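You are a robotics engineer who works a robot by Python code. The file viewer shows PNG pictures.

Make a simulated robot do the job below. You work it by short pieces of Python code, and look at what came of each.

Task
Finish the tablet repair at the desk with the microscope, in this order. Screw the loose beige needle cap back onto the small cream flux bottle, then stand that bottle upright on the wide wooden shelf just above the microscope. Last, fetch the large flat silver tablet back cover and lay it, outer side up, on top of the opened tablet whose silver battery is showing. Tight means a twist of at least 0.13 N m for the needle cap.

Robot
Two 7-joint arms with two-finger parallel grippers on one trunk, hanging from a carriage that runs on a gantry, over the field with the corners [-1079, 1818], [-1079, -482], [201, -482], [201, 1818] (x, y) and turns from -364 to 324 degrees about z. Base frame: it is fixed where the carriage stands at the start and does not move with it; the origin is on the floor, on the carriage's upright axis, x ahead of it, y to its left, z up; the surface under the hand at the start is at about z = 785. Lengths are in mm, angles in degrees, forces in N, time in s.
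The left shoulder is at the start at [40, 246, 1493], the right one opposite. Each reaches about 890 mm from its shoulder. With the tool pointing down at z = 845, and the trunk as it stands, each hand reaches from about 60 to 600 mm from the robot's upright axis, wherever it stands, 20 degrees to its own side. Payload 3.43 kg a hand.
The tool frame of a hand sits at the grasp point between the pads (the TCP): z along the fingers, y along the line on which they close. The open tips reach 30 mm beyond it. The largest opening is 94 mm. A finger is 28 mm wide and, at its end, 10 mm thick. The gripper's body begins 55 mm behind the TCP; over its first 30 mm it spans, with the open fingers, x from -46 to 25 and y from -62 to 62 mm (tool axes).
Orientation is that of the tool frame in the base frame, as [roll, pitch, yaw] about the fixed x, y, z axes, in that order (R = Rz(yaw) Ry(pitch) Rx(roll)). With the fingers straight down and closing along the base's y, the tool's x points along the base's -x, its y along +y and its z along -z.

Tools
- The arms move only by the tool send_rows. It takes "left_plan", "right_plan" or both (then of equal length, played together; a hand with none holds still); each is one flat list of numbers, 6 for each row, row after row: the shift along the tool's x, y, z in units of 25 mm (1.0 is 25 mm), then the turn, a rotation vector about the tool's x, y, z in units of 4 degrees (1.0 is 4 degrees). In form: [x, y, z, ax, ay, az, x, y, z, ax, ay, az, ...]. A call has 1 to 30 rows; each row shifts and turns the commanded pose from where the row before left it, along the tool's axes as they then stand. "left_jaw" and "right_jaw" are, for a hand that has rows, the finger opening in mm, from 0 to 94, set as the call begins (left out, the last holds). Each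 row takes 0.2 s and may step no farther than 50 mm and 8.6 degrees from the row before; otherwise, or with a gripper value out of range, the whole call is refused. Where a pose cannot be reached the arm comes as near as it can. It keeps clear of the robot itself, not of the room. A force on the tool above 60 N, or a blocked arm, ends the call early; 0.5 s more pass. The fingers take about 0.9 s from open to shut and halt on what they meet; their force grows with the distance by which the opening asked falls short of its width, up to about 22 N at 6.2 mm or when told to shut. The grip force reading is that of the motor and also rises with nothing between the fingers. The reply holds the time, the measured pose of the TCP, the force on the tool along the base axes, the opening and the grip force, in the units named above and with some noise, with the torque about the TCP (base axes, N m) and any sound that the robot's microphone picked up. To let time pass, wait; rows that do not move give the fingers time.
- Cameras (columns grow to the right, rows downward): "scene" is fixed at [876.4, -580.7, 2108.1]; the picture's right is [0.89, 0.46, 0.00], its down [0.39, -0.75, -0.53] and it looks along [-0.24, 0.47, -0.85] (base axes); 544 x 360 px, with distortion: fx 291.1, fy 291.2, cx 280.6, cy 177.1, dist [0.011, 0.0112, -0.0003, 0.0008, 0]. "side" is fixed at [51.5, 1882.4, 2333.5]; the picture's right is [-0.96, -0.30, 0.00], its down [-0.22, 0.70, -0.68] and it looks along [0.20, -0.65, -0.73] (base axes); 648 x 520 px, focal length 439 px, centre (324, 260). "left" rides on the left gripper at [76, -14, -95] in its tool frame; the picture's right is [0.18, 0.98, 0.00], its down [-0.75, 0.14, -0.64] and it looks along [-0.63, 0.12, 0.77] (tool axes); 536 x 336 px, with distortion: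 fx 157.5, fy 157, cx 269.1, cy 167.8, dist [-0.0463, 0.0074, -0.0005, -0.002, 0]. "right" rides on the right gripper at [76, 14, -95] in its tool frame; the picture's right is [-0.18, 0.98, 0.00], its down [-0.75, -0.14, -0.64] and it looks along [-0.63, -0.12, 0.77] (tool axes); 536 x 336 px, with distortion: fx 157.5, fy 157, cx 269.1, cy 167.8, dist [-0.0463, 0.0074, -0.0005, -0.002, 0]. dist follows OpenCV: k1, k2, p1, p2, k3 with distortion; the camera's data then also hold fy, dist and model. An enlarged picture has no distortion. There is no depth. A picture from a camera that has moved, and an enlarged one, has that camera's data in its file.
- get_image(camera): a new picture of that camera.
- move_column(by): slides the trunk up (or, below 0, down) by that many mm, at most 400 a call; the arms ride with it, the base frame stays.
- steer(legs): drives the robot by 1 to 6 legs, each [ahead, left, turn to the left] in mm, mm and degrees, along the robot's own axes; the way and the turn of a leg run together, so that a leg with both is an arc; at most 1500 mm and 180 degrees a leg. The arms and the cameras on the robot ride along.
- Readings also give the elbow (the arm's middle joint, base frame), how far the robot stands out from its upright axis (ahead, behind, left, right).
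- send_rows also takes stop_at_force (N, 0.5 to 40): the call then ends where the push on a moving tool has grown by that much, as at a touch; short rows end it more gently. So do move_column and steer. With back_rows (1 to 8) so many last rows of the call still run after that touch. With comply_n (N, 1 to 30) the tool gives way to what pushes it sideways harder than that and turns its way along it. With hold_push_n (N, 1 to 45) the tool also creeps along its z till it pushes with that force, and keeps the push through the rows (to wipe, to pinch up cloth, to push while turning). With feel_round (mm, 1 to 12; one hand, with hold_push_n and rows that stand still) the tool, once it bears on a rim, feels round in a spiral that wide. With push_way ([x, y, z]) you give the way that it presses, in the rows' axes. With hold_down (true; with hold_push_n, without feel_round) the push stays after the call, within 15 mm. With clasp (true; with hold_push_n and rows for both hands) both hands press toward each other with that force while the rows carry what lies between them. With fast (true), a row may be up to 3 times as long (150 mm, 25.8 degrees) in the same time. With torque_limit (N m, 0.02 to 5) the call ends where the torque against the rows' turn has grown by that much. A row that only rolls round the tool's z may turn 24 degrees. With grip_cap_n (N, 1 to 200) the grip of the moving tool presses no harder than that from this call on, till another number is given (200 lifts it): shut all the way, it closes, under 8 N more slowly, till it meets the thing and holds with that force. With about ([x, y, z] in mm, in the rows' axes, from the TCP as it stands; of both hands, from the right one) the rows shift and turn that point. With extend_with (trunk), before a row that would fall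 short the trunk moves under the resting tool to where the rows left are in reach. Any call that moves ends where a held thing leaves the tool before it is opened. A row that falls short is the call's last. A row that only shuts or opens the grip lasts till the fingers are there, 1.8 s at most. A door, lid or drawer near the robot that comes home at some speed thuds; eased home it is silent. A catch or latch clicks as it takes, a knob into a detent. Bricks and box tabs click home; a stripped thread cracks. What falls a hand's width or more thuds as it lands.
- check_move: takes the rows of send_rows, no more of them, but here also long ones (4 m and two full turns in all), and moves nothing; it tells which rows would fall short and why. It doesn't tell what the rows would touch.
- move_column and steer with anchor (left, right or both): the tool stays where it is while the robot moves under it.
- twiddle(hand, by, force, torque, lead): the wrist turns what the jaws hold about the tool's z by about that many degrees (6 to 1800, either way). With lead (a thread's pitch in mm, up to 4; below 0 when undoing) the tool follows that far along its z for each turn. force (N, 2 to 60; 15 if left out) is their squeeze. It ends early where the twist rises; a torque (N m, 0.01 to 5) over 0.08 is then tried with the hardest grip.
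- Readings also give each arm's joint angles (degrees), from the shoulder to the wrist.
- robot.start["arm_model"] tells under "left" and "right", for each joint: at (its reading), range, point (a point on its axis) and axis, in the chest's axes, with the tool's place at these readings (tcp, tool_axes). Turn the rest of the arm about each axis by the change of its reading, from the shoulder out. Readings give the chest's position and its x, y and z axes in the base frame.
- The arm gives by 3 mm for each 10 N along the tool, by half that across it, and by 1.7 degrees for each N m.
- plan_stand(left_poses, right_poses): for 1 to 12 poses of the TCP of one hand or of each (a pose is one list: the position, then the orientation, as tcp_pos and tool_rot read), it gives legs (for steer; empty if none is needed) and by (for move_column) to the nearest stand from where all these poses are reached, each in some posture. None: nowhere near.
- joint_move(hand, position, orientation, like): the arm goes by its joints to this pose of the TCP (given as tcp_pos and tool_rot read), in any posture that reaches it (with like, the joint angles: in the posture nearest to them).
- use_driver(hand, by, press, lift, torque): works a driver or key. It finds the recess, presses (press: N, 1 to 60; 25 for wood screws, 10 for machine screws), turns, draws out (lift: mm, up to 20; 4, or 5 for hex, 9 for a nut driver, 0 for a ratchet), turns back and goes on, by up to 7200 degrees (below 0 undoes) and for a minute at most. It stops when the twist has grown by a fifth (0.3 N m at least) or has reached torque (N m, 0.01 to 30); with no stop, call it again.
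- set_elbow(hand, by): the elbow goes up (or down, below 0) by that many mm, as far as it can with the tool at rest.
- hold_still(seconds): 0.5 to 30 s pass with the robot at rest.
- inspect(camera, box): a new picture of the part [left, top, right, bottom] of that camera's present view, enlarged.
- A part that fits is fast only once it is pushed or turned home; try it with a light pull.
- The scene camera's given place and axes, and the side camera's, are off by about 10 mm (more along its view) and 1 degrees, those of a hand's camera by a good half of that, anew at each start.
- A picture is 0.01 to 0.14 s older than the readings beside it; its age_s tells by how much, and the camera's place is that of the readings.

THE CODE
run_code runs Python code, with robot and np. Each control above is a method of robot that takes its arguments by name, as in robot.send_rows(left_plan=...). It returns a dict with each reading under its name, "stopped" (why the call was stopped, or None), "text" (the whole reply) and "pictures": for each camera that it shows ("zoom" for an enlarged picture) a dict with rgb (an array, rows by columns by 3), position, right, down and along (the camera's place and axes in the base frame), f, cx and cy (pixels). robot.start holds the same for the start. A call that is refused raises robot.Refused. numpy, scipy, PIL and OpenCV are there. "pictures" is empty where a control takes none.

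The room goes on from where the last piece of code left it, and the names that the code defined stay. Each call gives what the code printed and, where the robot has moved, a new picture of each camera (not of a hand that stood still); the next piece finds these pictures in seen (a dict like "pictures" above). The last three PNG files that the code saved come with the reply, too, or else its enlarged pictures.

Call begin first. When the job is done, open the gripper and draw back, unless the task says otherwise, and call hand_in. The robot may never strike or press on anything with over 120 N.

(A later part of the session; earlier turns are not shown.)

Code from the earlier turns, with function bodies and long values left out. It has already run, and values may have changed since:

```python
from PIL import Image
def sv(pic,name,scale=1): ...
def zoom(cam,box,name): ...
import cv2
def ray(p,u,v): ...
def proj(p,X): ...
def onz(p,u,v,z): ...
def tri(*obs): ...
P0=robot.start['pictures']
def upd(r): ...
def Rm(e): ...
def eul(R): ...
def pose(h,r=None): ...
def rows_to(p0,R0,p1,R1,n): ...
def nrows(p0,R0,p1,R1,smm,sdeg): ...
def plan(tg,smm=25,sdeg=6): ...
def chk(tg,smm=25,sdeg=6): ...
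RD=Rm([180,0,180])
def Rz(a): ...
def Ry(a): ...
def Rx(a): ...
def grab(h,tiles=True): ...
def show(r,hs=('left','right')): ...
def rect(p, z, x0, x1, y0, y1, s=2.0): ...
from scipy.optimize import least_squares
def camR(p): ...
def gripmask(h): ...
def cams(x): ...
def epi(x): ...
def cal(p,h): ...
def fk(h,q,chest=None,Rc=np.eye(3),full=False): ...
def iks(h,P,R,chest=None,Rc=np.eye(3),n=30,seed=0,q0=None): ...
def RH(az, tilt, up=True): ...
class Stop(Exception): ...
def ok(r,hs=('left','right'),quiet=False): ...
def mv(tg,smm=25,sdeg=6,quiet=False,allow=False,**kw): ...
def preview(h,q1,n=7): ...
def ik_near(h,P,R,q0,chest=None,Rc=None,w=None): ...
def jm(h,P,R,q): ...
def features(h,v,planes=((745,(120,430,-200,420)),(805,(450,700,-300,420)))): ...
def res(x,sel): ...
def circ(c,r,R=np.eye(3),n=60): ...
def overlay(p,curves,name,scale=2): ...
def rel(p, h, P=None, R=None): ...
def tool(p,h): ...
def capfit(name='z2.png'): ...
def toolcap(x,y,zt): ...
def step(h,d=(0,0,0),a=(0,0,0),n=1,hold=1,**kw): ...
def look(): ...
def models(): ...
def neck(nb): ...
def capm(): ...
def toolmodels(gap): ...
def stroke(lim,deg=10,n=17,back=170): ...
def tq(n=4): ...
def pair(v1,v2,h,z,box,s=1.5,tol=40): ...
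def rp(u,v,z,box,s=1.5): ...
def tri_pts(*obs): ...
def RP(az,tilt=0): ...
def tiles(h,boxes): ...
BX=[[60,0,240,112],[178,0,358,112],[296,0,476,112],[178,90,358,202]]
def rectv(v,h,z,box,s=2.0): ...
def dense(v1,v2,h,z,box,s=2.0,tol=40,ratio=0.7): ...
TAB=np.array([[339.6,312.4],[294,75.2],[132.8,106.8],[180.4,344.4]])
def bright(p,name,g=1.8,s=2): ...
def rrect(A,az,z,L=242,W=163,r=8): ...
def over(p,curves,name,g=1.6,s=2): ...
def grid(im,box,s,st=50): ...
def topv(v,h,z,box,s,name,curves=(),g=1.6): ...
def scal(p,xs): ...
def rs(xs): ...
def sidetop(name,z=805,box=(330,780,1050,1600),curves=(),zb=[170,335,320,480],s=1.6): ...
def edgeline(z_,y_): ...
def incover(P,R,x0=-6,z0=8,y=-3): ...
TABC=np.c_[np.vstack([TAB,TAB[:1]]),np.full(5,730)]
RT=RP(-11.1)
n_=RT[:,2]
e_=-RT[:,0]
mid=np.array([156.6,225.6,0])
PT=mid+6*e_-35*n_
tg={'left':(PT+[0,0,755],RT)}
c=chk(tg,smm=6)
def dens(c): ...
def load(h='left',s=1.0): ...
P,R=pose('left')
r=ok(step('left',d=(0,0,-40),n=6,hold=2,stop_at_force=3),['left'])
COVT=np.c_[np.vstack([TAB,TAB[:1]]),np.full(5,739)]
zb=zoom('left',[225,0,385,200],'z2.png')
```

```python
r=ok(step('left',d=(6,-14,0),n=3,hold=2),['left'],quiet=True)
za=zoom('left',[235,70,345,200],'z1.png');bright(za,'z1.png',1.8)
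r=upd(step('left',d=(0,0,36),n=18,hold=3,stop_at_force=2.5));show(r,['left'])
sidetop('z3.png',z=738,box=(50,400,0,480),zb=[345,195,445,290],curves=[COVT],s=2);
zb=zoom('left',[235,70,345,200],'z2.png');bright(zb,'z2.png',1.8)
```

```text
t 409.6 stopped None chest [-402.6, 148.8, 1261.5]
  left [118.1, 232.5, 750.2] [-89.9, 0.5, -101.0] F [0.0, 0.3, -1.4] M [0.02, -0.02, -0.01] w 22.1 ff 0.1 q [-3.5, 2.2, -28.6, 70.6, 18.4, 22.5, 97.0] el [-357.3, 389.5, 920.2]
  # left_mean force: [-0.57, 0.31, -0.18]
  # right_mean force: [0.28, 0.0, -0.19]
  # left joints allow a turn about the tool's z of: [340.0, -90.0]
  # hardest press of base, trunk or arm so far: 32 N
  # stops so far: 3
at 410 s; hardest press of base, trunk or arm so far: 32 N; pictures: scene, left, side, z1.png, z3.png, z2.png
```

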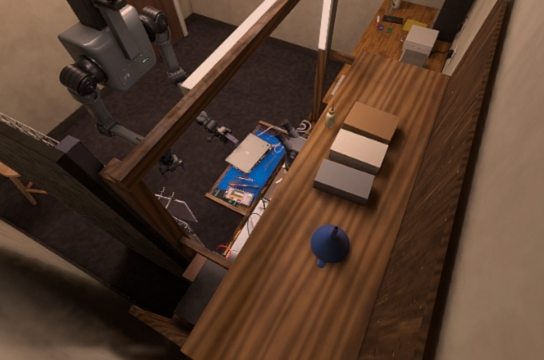

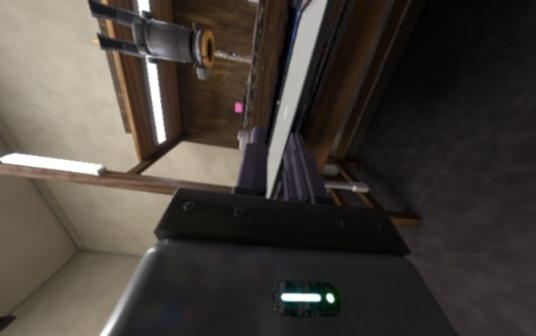

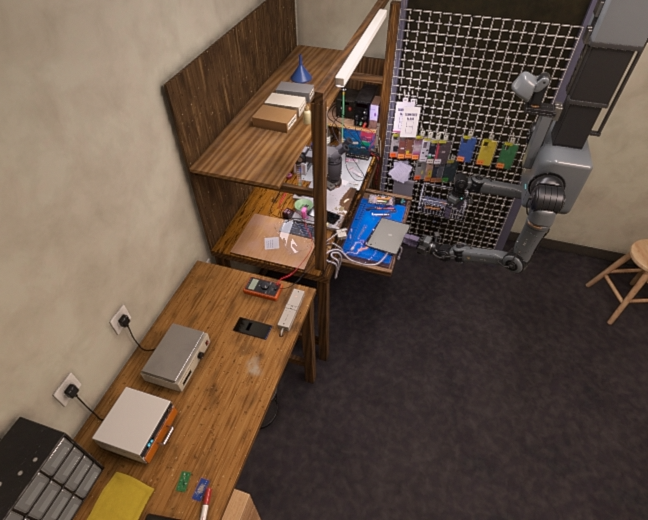

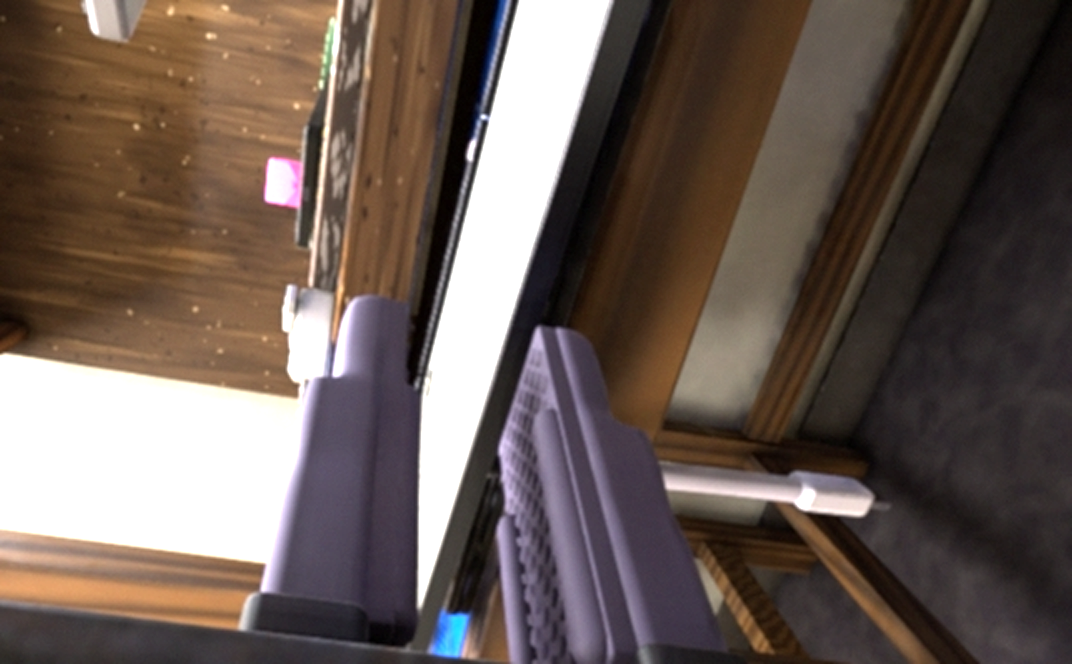

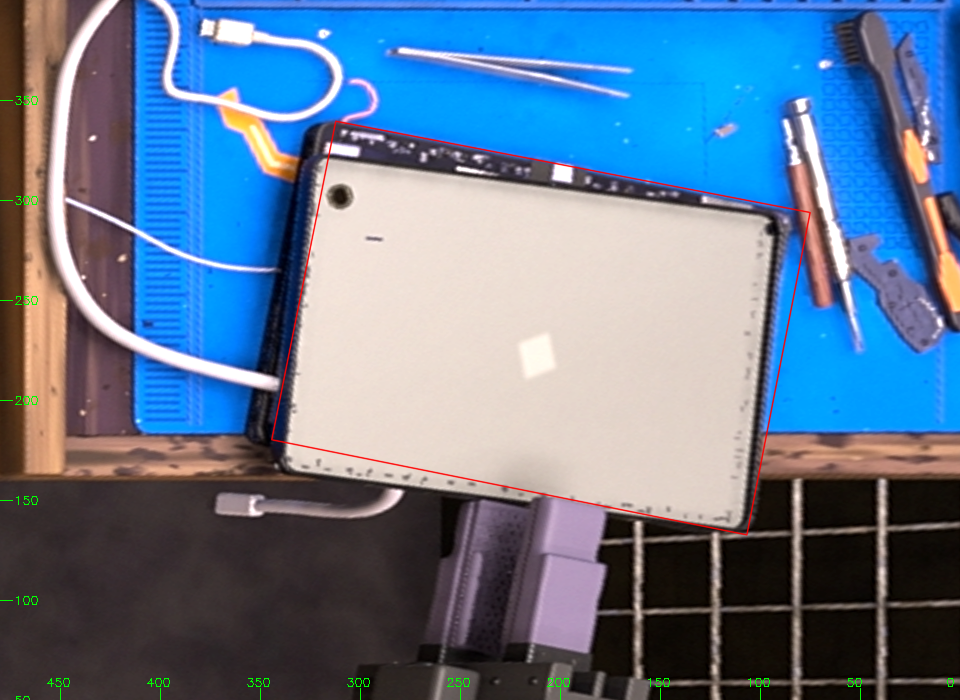

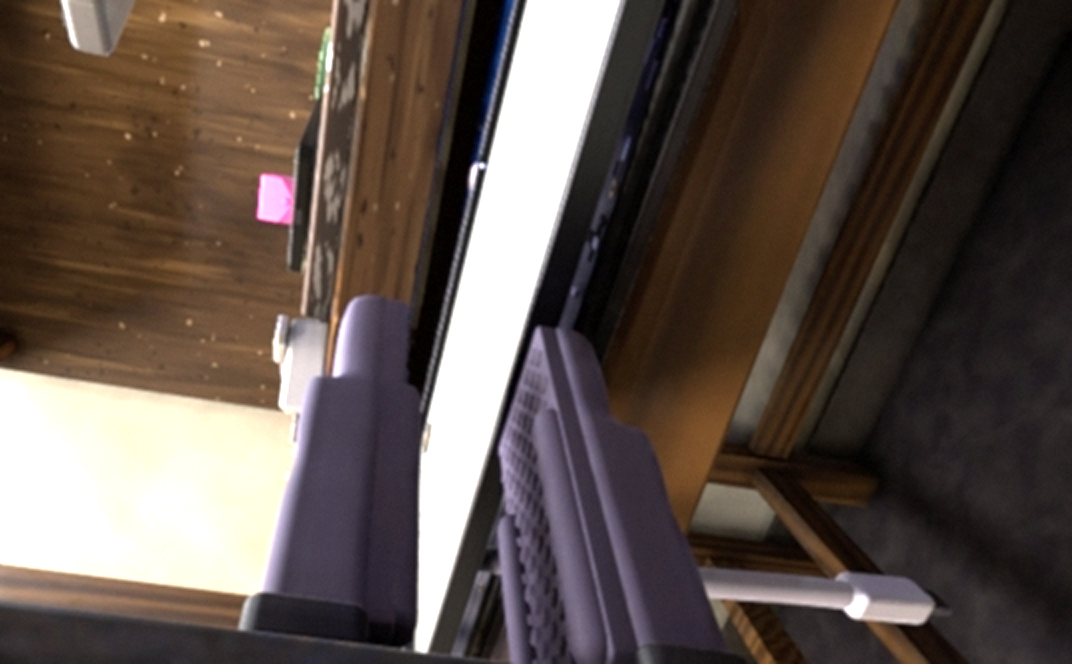

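```python
r=ok(step('left',d=(0,0,-35),n=4),['left'],quiet=True)
r=ok(step('left',d=(-92,-1,0),n=8,hold=2),['left'])
P,R=pose('left');print('tip',P+30*R[:,2])
r=upd(step('left',d=(0,0,36),n=18,hold=3,stop_at_force=2.5));show(r,['left'])
sidetop('z3.png',z=737,box=(50,400,0,480),zb=[345,195,445,290],curves=[COVT],s=2);
zb=zoom('left',[235,0,385,200],'z2.png');bright(zb,'z2.png',1.8)
```

```text
t 413.1 stopped None chest [-402.8, 149.1, 1260.6]
  left [102.2, 327.7, 752.1] [-89.9, 0.5, -101.2] F [0.1, 0.5, -1.0] M [-0.04, 0.01, 0.02] w 22.1 ff 0.1 q [-8.2, 13.2, -25.0, 78.1, 16.1, 22.1, 104.3] el [-383.3, 459.3, 926.9]
  # left_mean force: [-0.33, -0.06, 0.22]
  # right_mean force: [-0.27, 0.06, 0.45]
  # left joints allow a turn about the tool's z of: [320.0, -100.0]
  # hardest press of base, trunk or arm so far: 32 N
  # stops so far: 3
tip [131.63 321.87 752.15]
t 417.4 stopped None chest [-402.8, 149.2, 1260.6]
  left [137.9, 322.3, 751.4] [-90.0, 0.5, -101.2] F [0.1, -0.5, 1.2] M [0.02, 0.01, -0.02] w 22.1 ff 0.0 q [-2.7, 11.0, -24.6, 72.3, 14.6, 22.1, 104.2] el [-353.0, 449.0, 922.9]
  # left_mean force: [-0.29, 0.45, -0.01]
  # right_mean force: [-0.42, -0.22, 0.06]
  # left joints allow a turn about the tool's z of: [330.0, -100.0]
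  # hardest press of base, trunk or arm so far: 32 N
  # stops so far: 3
at 417 s; hardest press of base, trunk or arm so far: 32 N; pictures: scene, left, side, z3.png, z2.png
```

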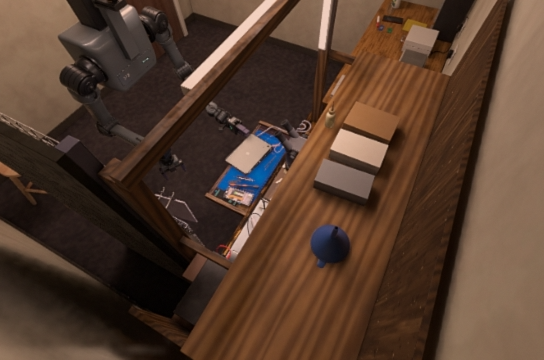

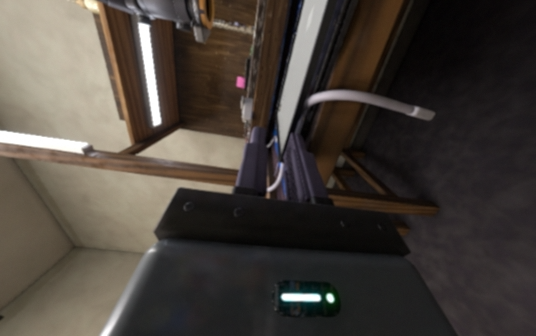

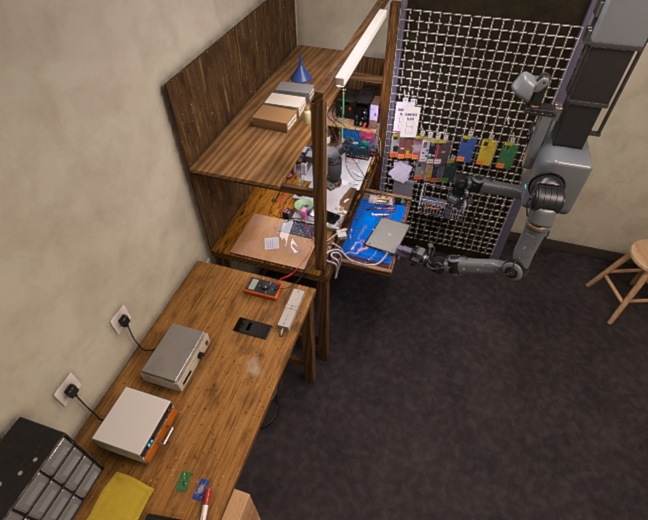

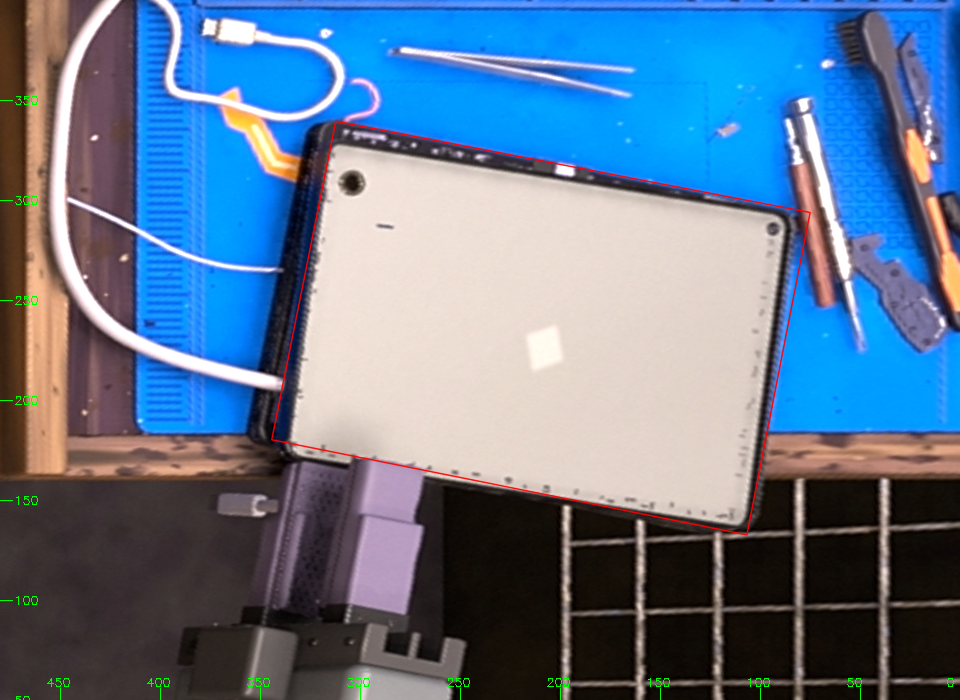

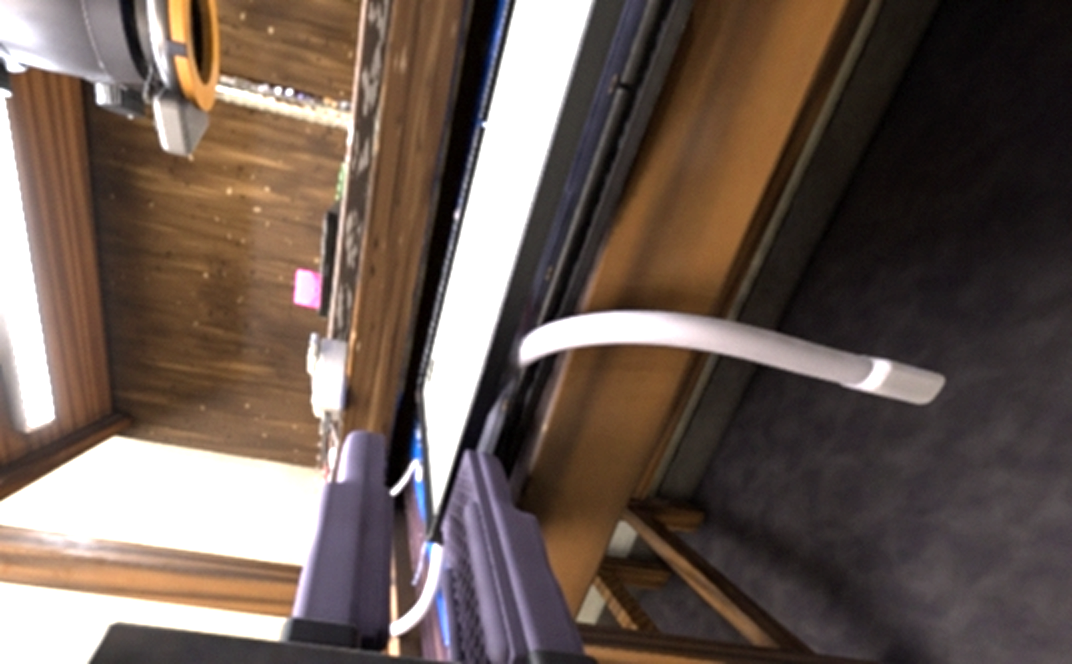

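```python
r=upd(step('left',d=(0,0,7),n=5,hold=2,stop_at_force=2.5));show(r,['left'])
r=ok(step('left',d=(0,0,-60),n=6),['left'],quiet=True)
tg={'left':([70,430,800],RP(-5))};c=chk(tg);assert 'every row' in c['text']
r=mv(tg,smm=15,quiet=True,left_jaw=94)
r=ok(robot.move_column(by=190),quiet=True)
r=ok(robot.steer(legs=[[120,150,0]]))
tg={'right':([200,190,900],Rz(-20)@RD)};c=chk(tg);assert 'every row' in c['text']
r=mv(tg,smm=20)
FV=[tiles('right',BX+[[296,90,476,202],[60,90,240,202]])]
topv(FV[0],'right',735,(90,380,20,420),2.4,'z1.png',curves=[COVT],g=1.0)
sidetop('z3.png',z=737,box=(50,400,0,480),zb=[345,195,445,290],curves=[COVT],s=2);
```

```text
t 419.0 stopped None chest [-402.8, 149.2, 1260.6]
  left [143.7, 320.3, 750.2] [-90.0, 0.5, -101.2] F [-0.4, 0.7, 0.2] M [0.01, 0.02, 0.01] w 22.0 ff 0.2 q [-1.6, 10.6, -24.5, 71.1, 14.3, 22.2, 104.2] el [-347.7, 445.2, 923.7]
  # left_mean force: [0.19, -0.17, 0.15]
  # right_mean force: [-0.19, -0.39, 0.57]
  # left joints allow a turn about the tool's z of: [340.0, -100.0]
  # hardest press of base, trunk or arm so far: 32 N
  # stops so far: 3
every row is in reach
t 427.6 stopped None chest [-284.3, 299.4, 1450.3]
  left [186.0, 581.9, 990.0] [-89.9, 0.0, -94.6] F [0.8, 0.3, -0.9] M [0.0, -0.02, 0.0] w 93.9 ff 0.0 q [-18.6, 21.8, -17.0, 93.0, 18.5, 16.5, 110.3] el [-323.3, 664.4, 1140.2]
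  right [46.0, 62.8, 927.4] [-180.0, 0.0, 150.3] F [0.6, 0.4, 0.3] M [-0.01, 0.02, 0.01] w 93.7 ff 0.0 q [-17.8, -1.6, 2.3, 112.9, -8.9, -95.1, 36.7] el [-318.0, 64.1, 1120.9]
  # hardest press of base, trunk or arm so far: 32 N
  # stops so far: 3
every row is in reach
t 430.3 stopped None chest [-284.3, 299.7, 1450.3]
  right [200.9, 189.4, 902.2] [-179.6, -0.1, 160.0] F [0.3, 0.4, 0.3] M [-0.04, 0.01, 0.01] w 93.7 ff 0.0 q [11.8, -2.9, -14.8, 77.5, -6.8, -89.9, 42.7] el [-143.0, 82.2, 1127.6]
  # right joints allow a turn about the tool's z of: [140.0, -360.0]
  # hardest press of base, trunk or arm so far: 32 N
  # stops so far: 3
at 431 s; hardest press of base, trunk or arm so far: 32 N; pictures: scene, right, left, side, z1.png, z3.png
```

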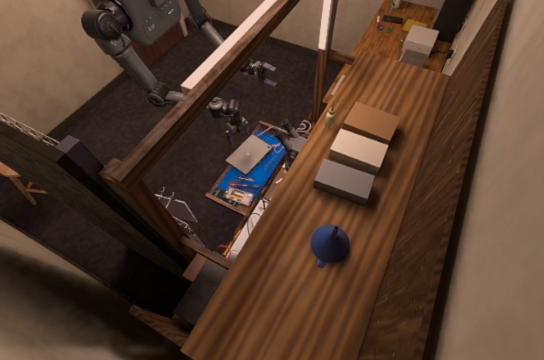

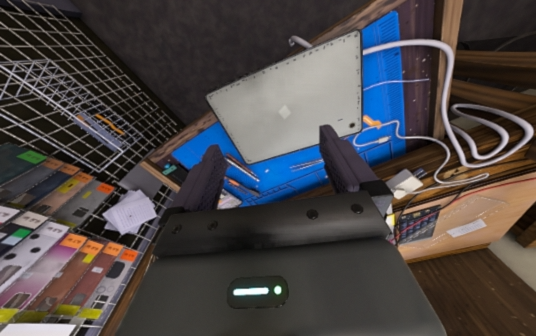

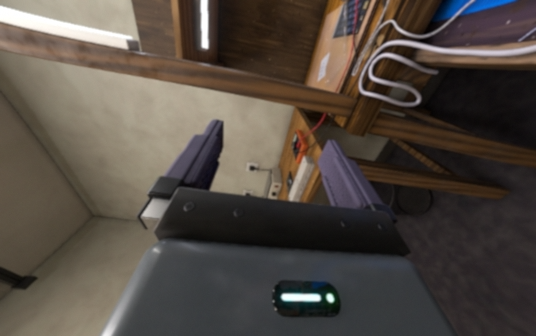

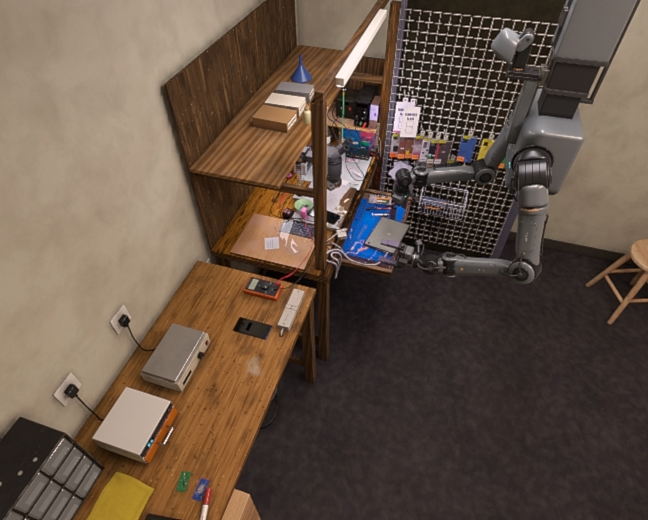

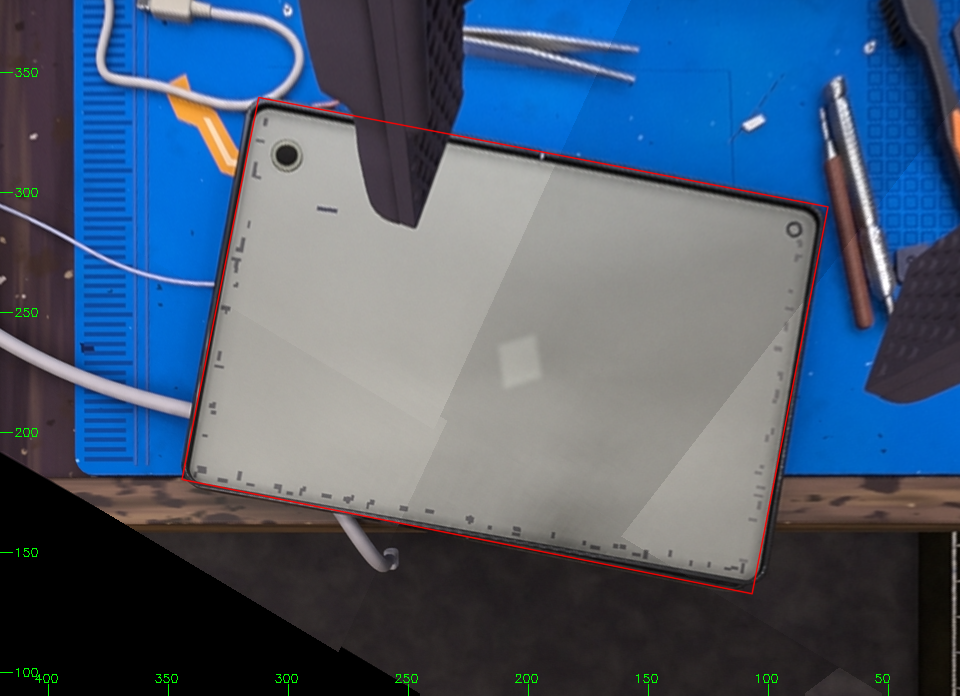

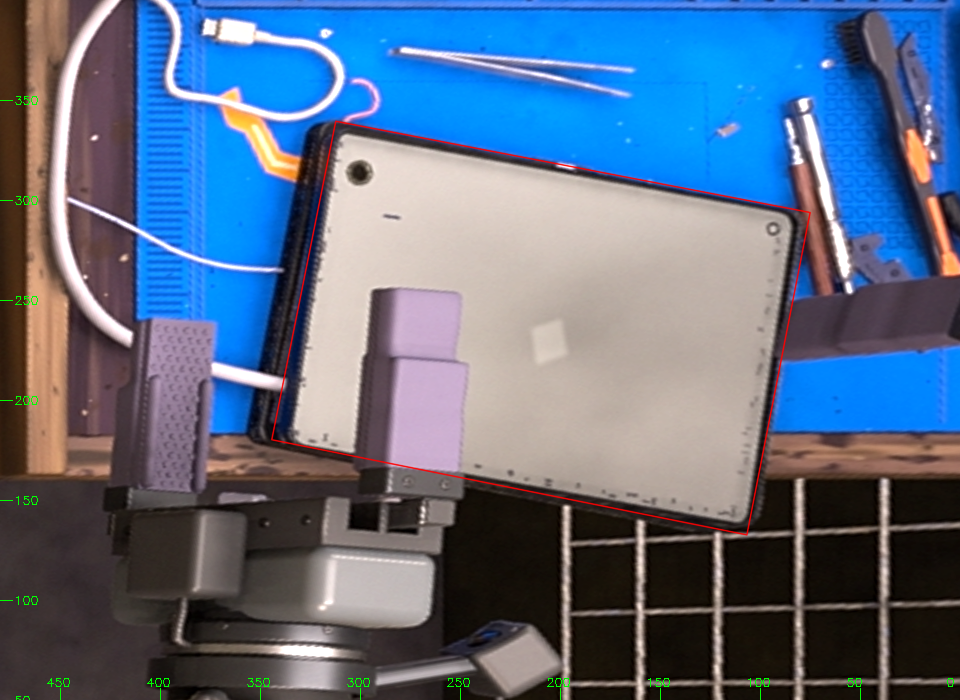

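```python
r=mv({'right':([290,250,900],Rz(-15)@RD)},smm=15,quiet=True)
FV.append(tiles('right',BX+[[296,90,476,202],[60,90,240,202]]))
X=dense(FV[0],FV[1],'right',735,(110,360,50,370),s=2.5,tol=12,ratio=0.75)
dd=np.array([cv2.pointPolygonTest(TAB.astype(np.float32),(float(a),float(b)),True) for a,b in X[:,:2]]);Xi=X[dd>5]
A_=np.c_[Xi[:,0]-237,Xi[:,1]-210,np.ones(len(Xi))]
o=least_squares(lambda w:A_@w-Xi[:,2],[0,0,733],loss='soft_l1',f_scale=0.5);print(len(Xi),o.x,'tilt',np.degrees(np.hypot(*o.x[:2])))
r=mv({'right':([170,120,960],Rz(-20)@RD)},smm=20,quiet=True)
r=ok(robot.steer(legs=[[-200,0,0]]))
r=ok(robot.hold_still(seconds=3),quiet=True)
now=robot.get_image(camera='side')['pictures']['side']
a=np.asarray(P0['side']['rgb']).astype(np.uint8);b=np.asarray(now['rgb']).astype(np.uint8)
Image.fromarray(np.hstack([a,b])).save('z1.png')
z=zoom('side',[250,60,430,290],'z2.png');sv(z,'z2.png',1.6)
z=zoom('side',[380,70,550,230],'z3.png');sv(z,'z3.png',1.4)
```

```text
118 [ -0.01   0.03 738.57] tilt 1.7917105390952583
t 437.9 stopped None chest [-482.1, 296.8, 1451.3]
  left [-11.3, 579.9, 989.1] [-89.9, -0.1, -94.6] F [-0.3, -0.5, -0.4] M [-0.01, 0.02, 0.01] w 93.9 ff 0.0 q [-18.6, 21.8, -17.0, 93.1, 18.5, 16.5, 110.3] el [-521.3, 658.9, 1141.3]
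  right [-26.4, 115.2, 960.8] [179.9, 0.2, 160.4] F [1.1, 0.3, -0.3] M [0.0, 0.01, -0.02] w 93.7 ff 0.0 q [3.9, -2.0, -4.8, 96.4, -9.7, -100.4, 35.0] el [-383.3, 64.1, 1115.8]
  # hardest press of base, trunk or arm so far: 32 N
  # stops so far: 3
at 441 s; hardest press of base, trunk or arm so far: 32 N; pictures: scene, right, left, side, z1.png, z2.png, z3.png
```

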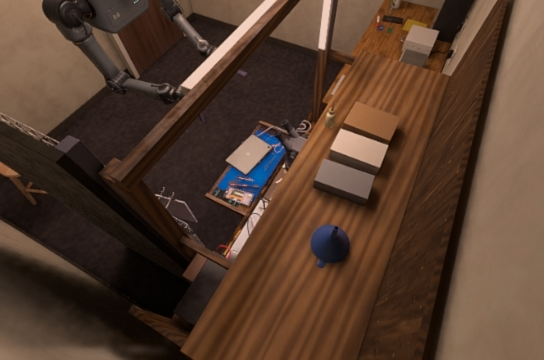

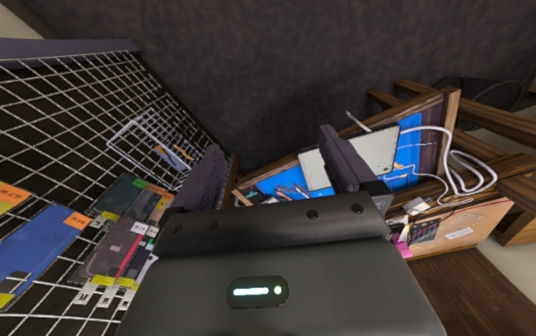

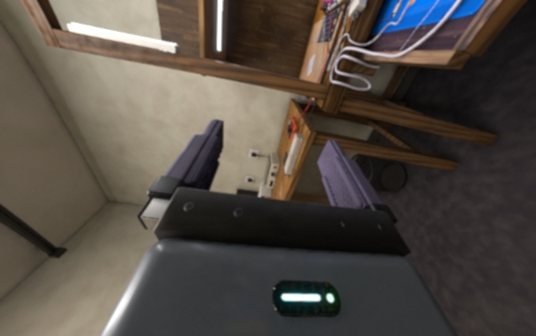

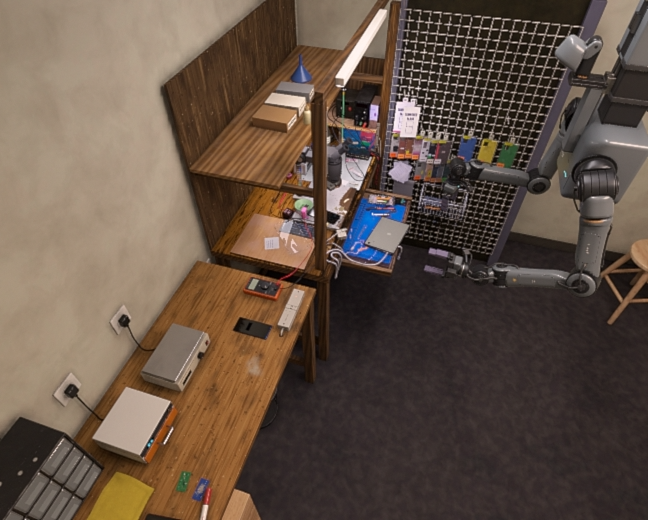

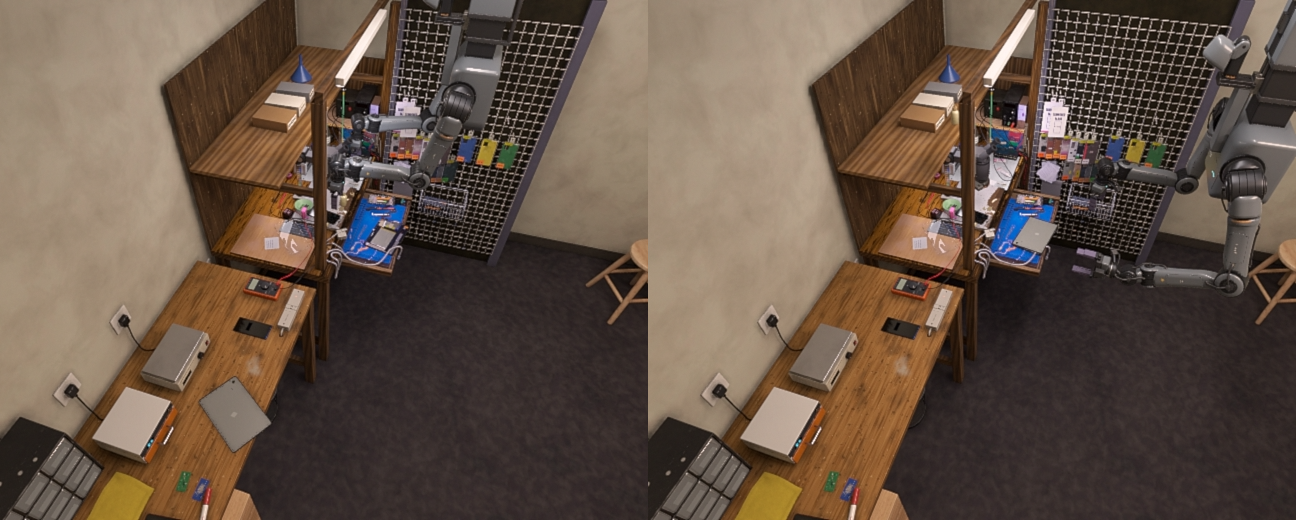

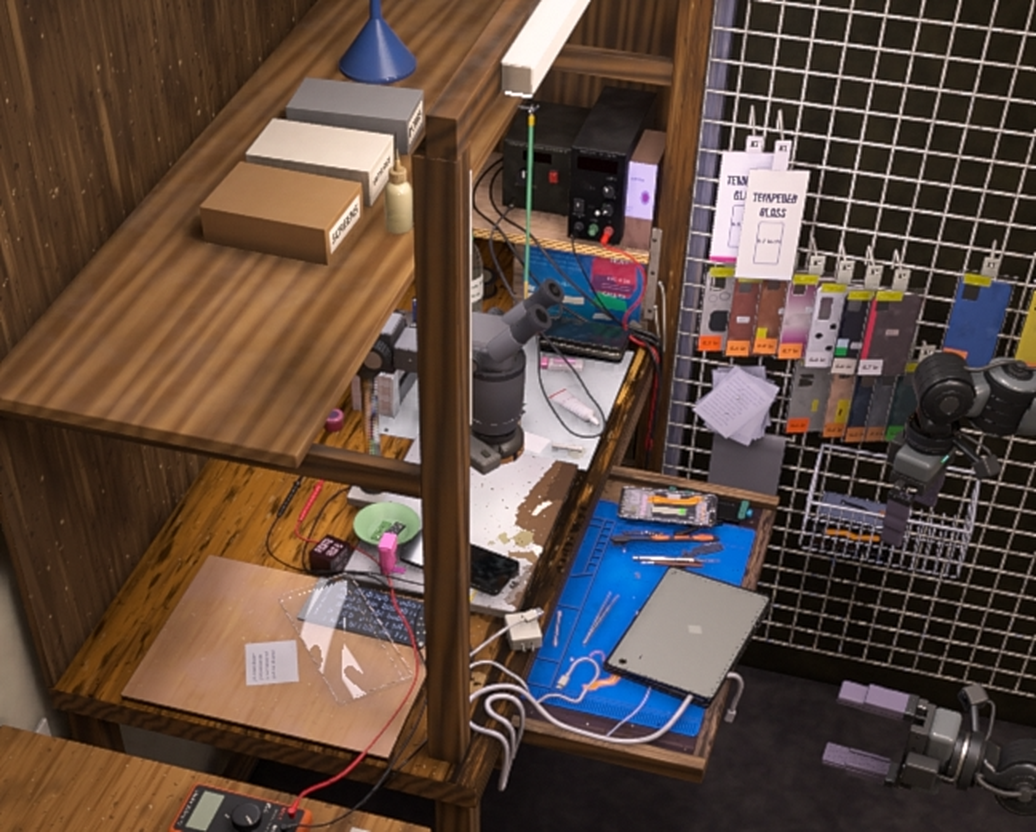

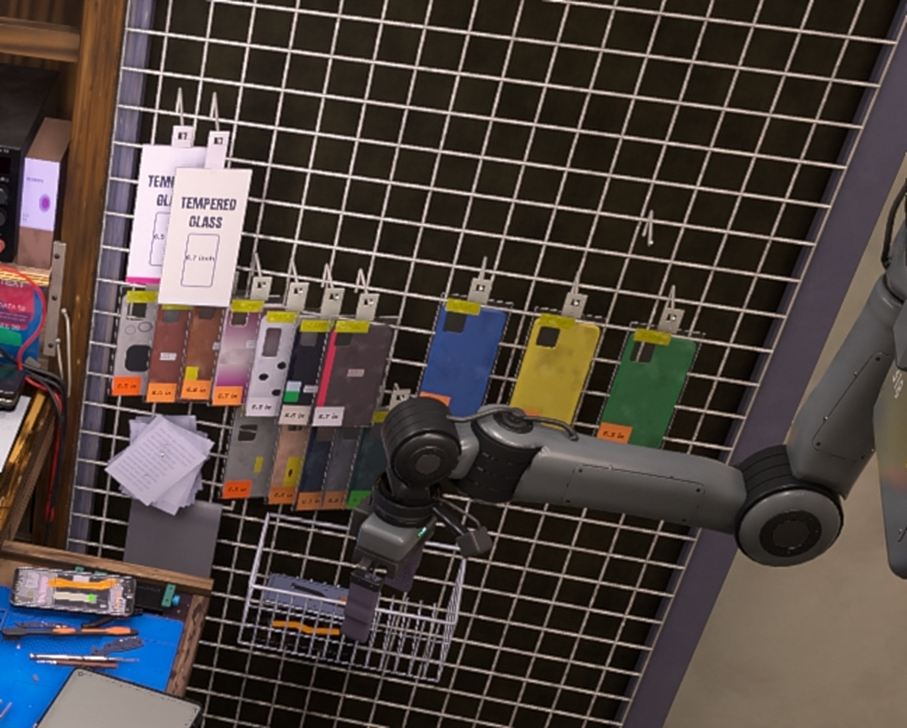

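Request:
hand_in()

```text
Handed in.
```

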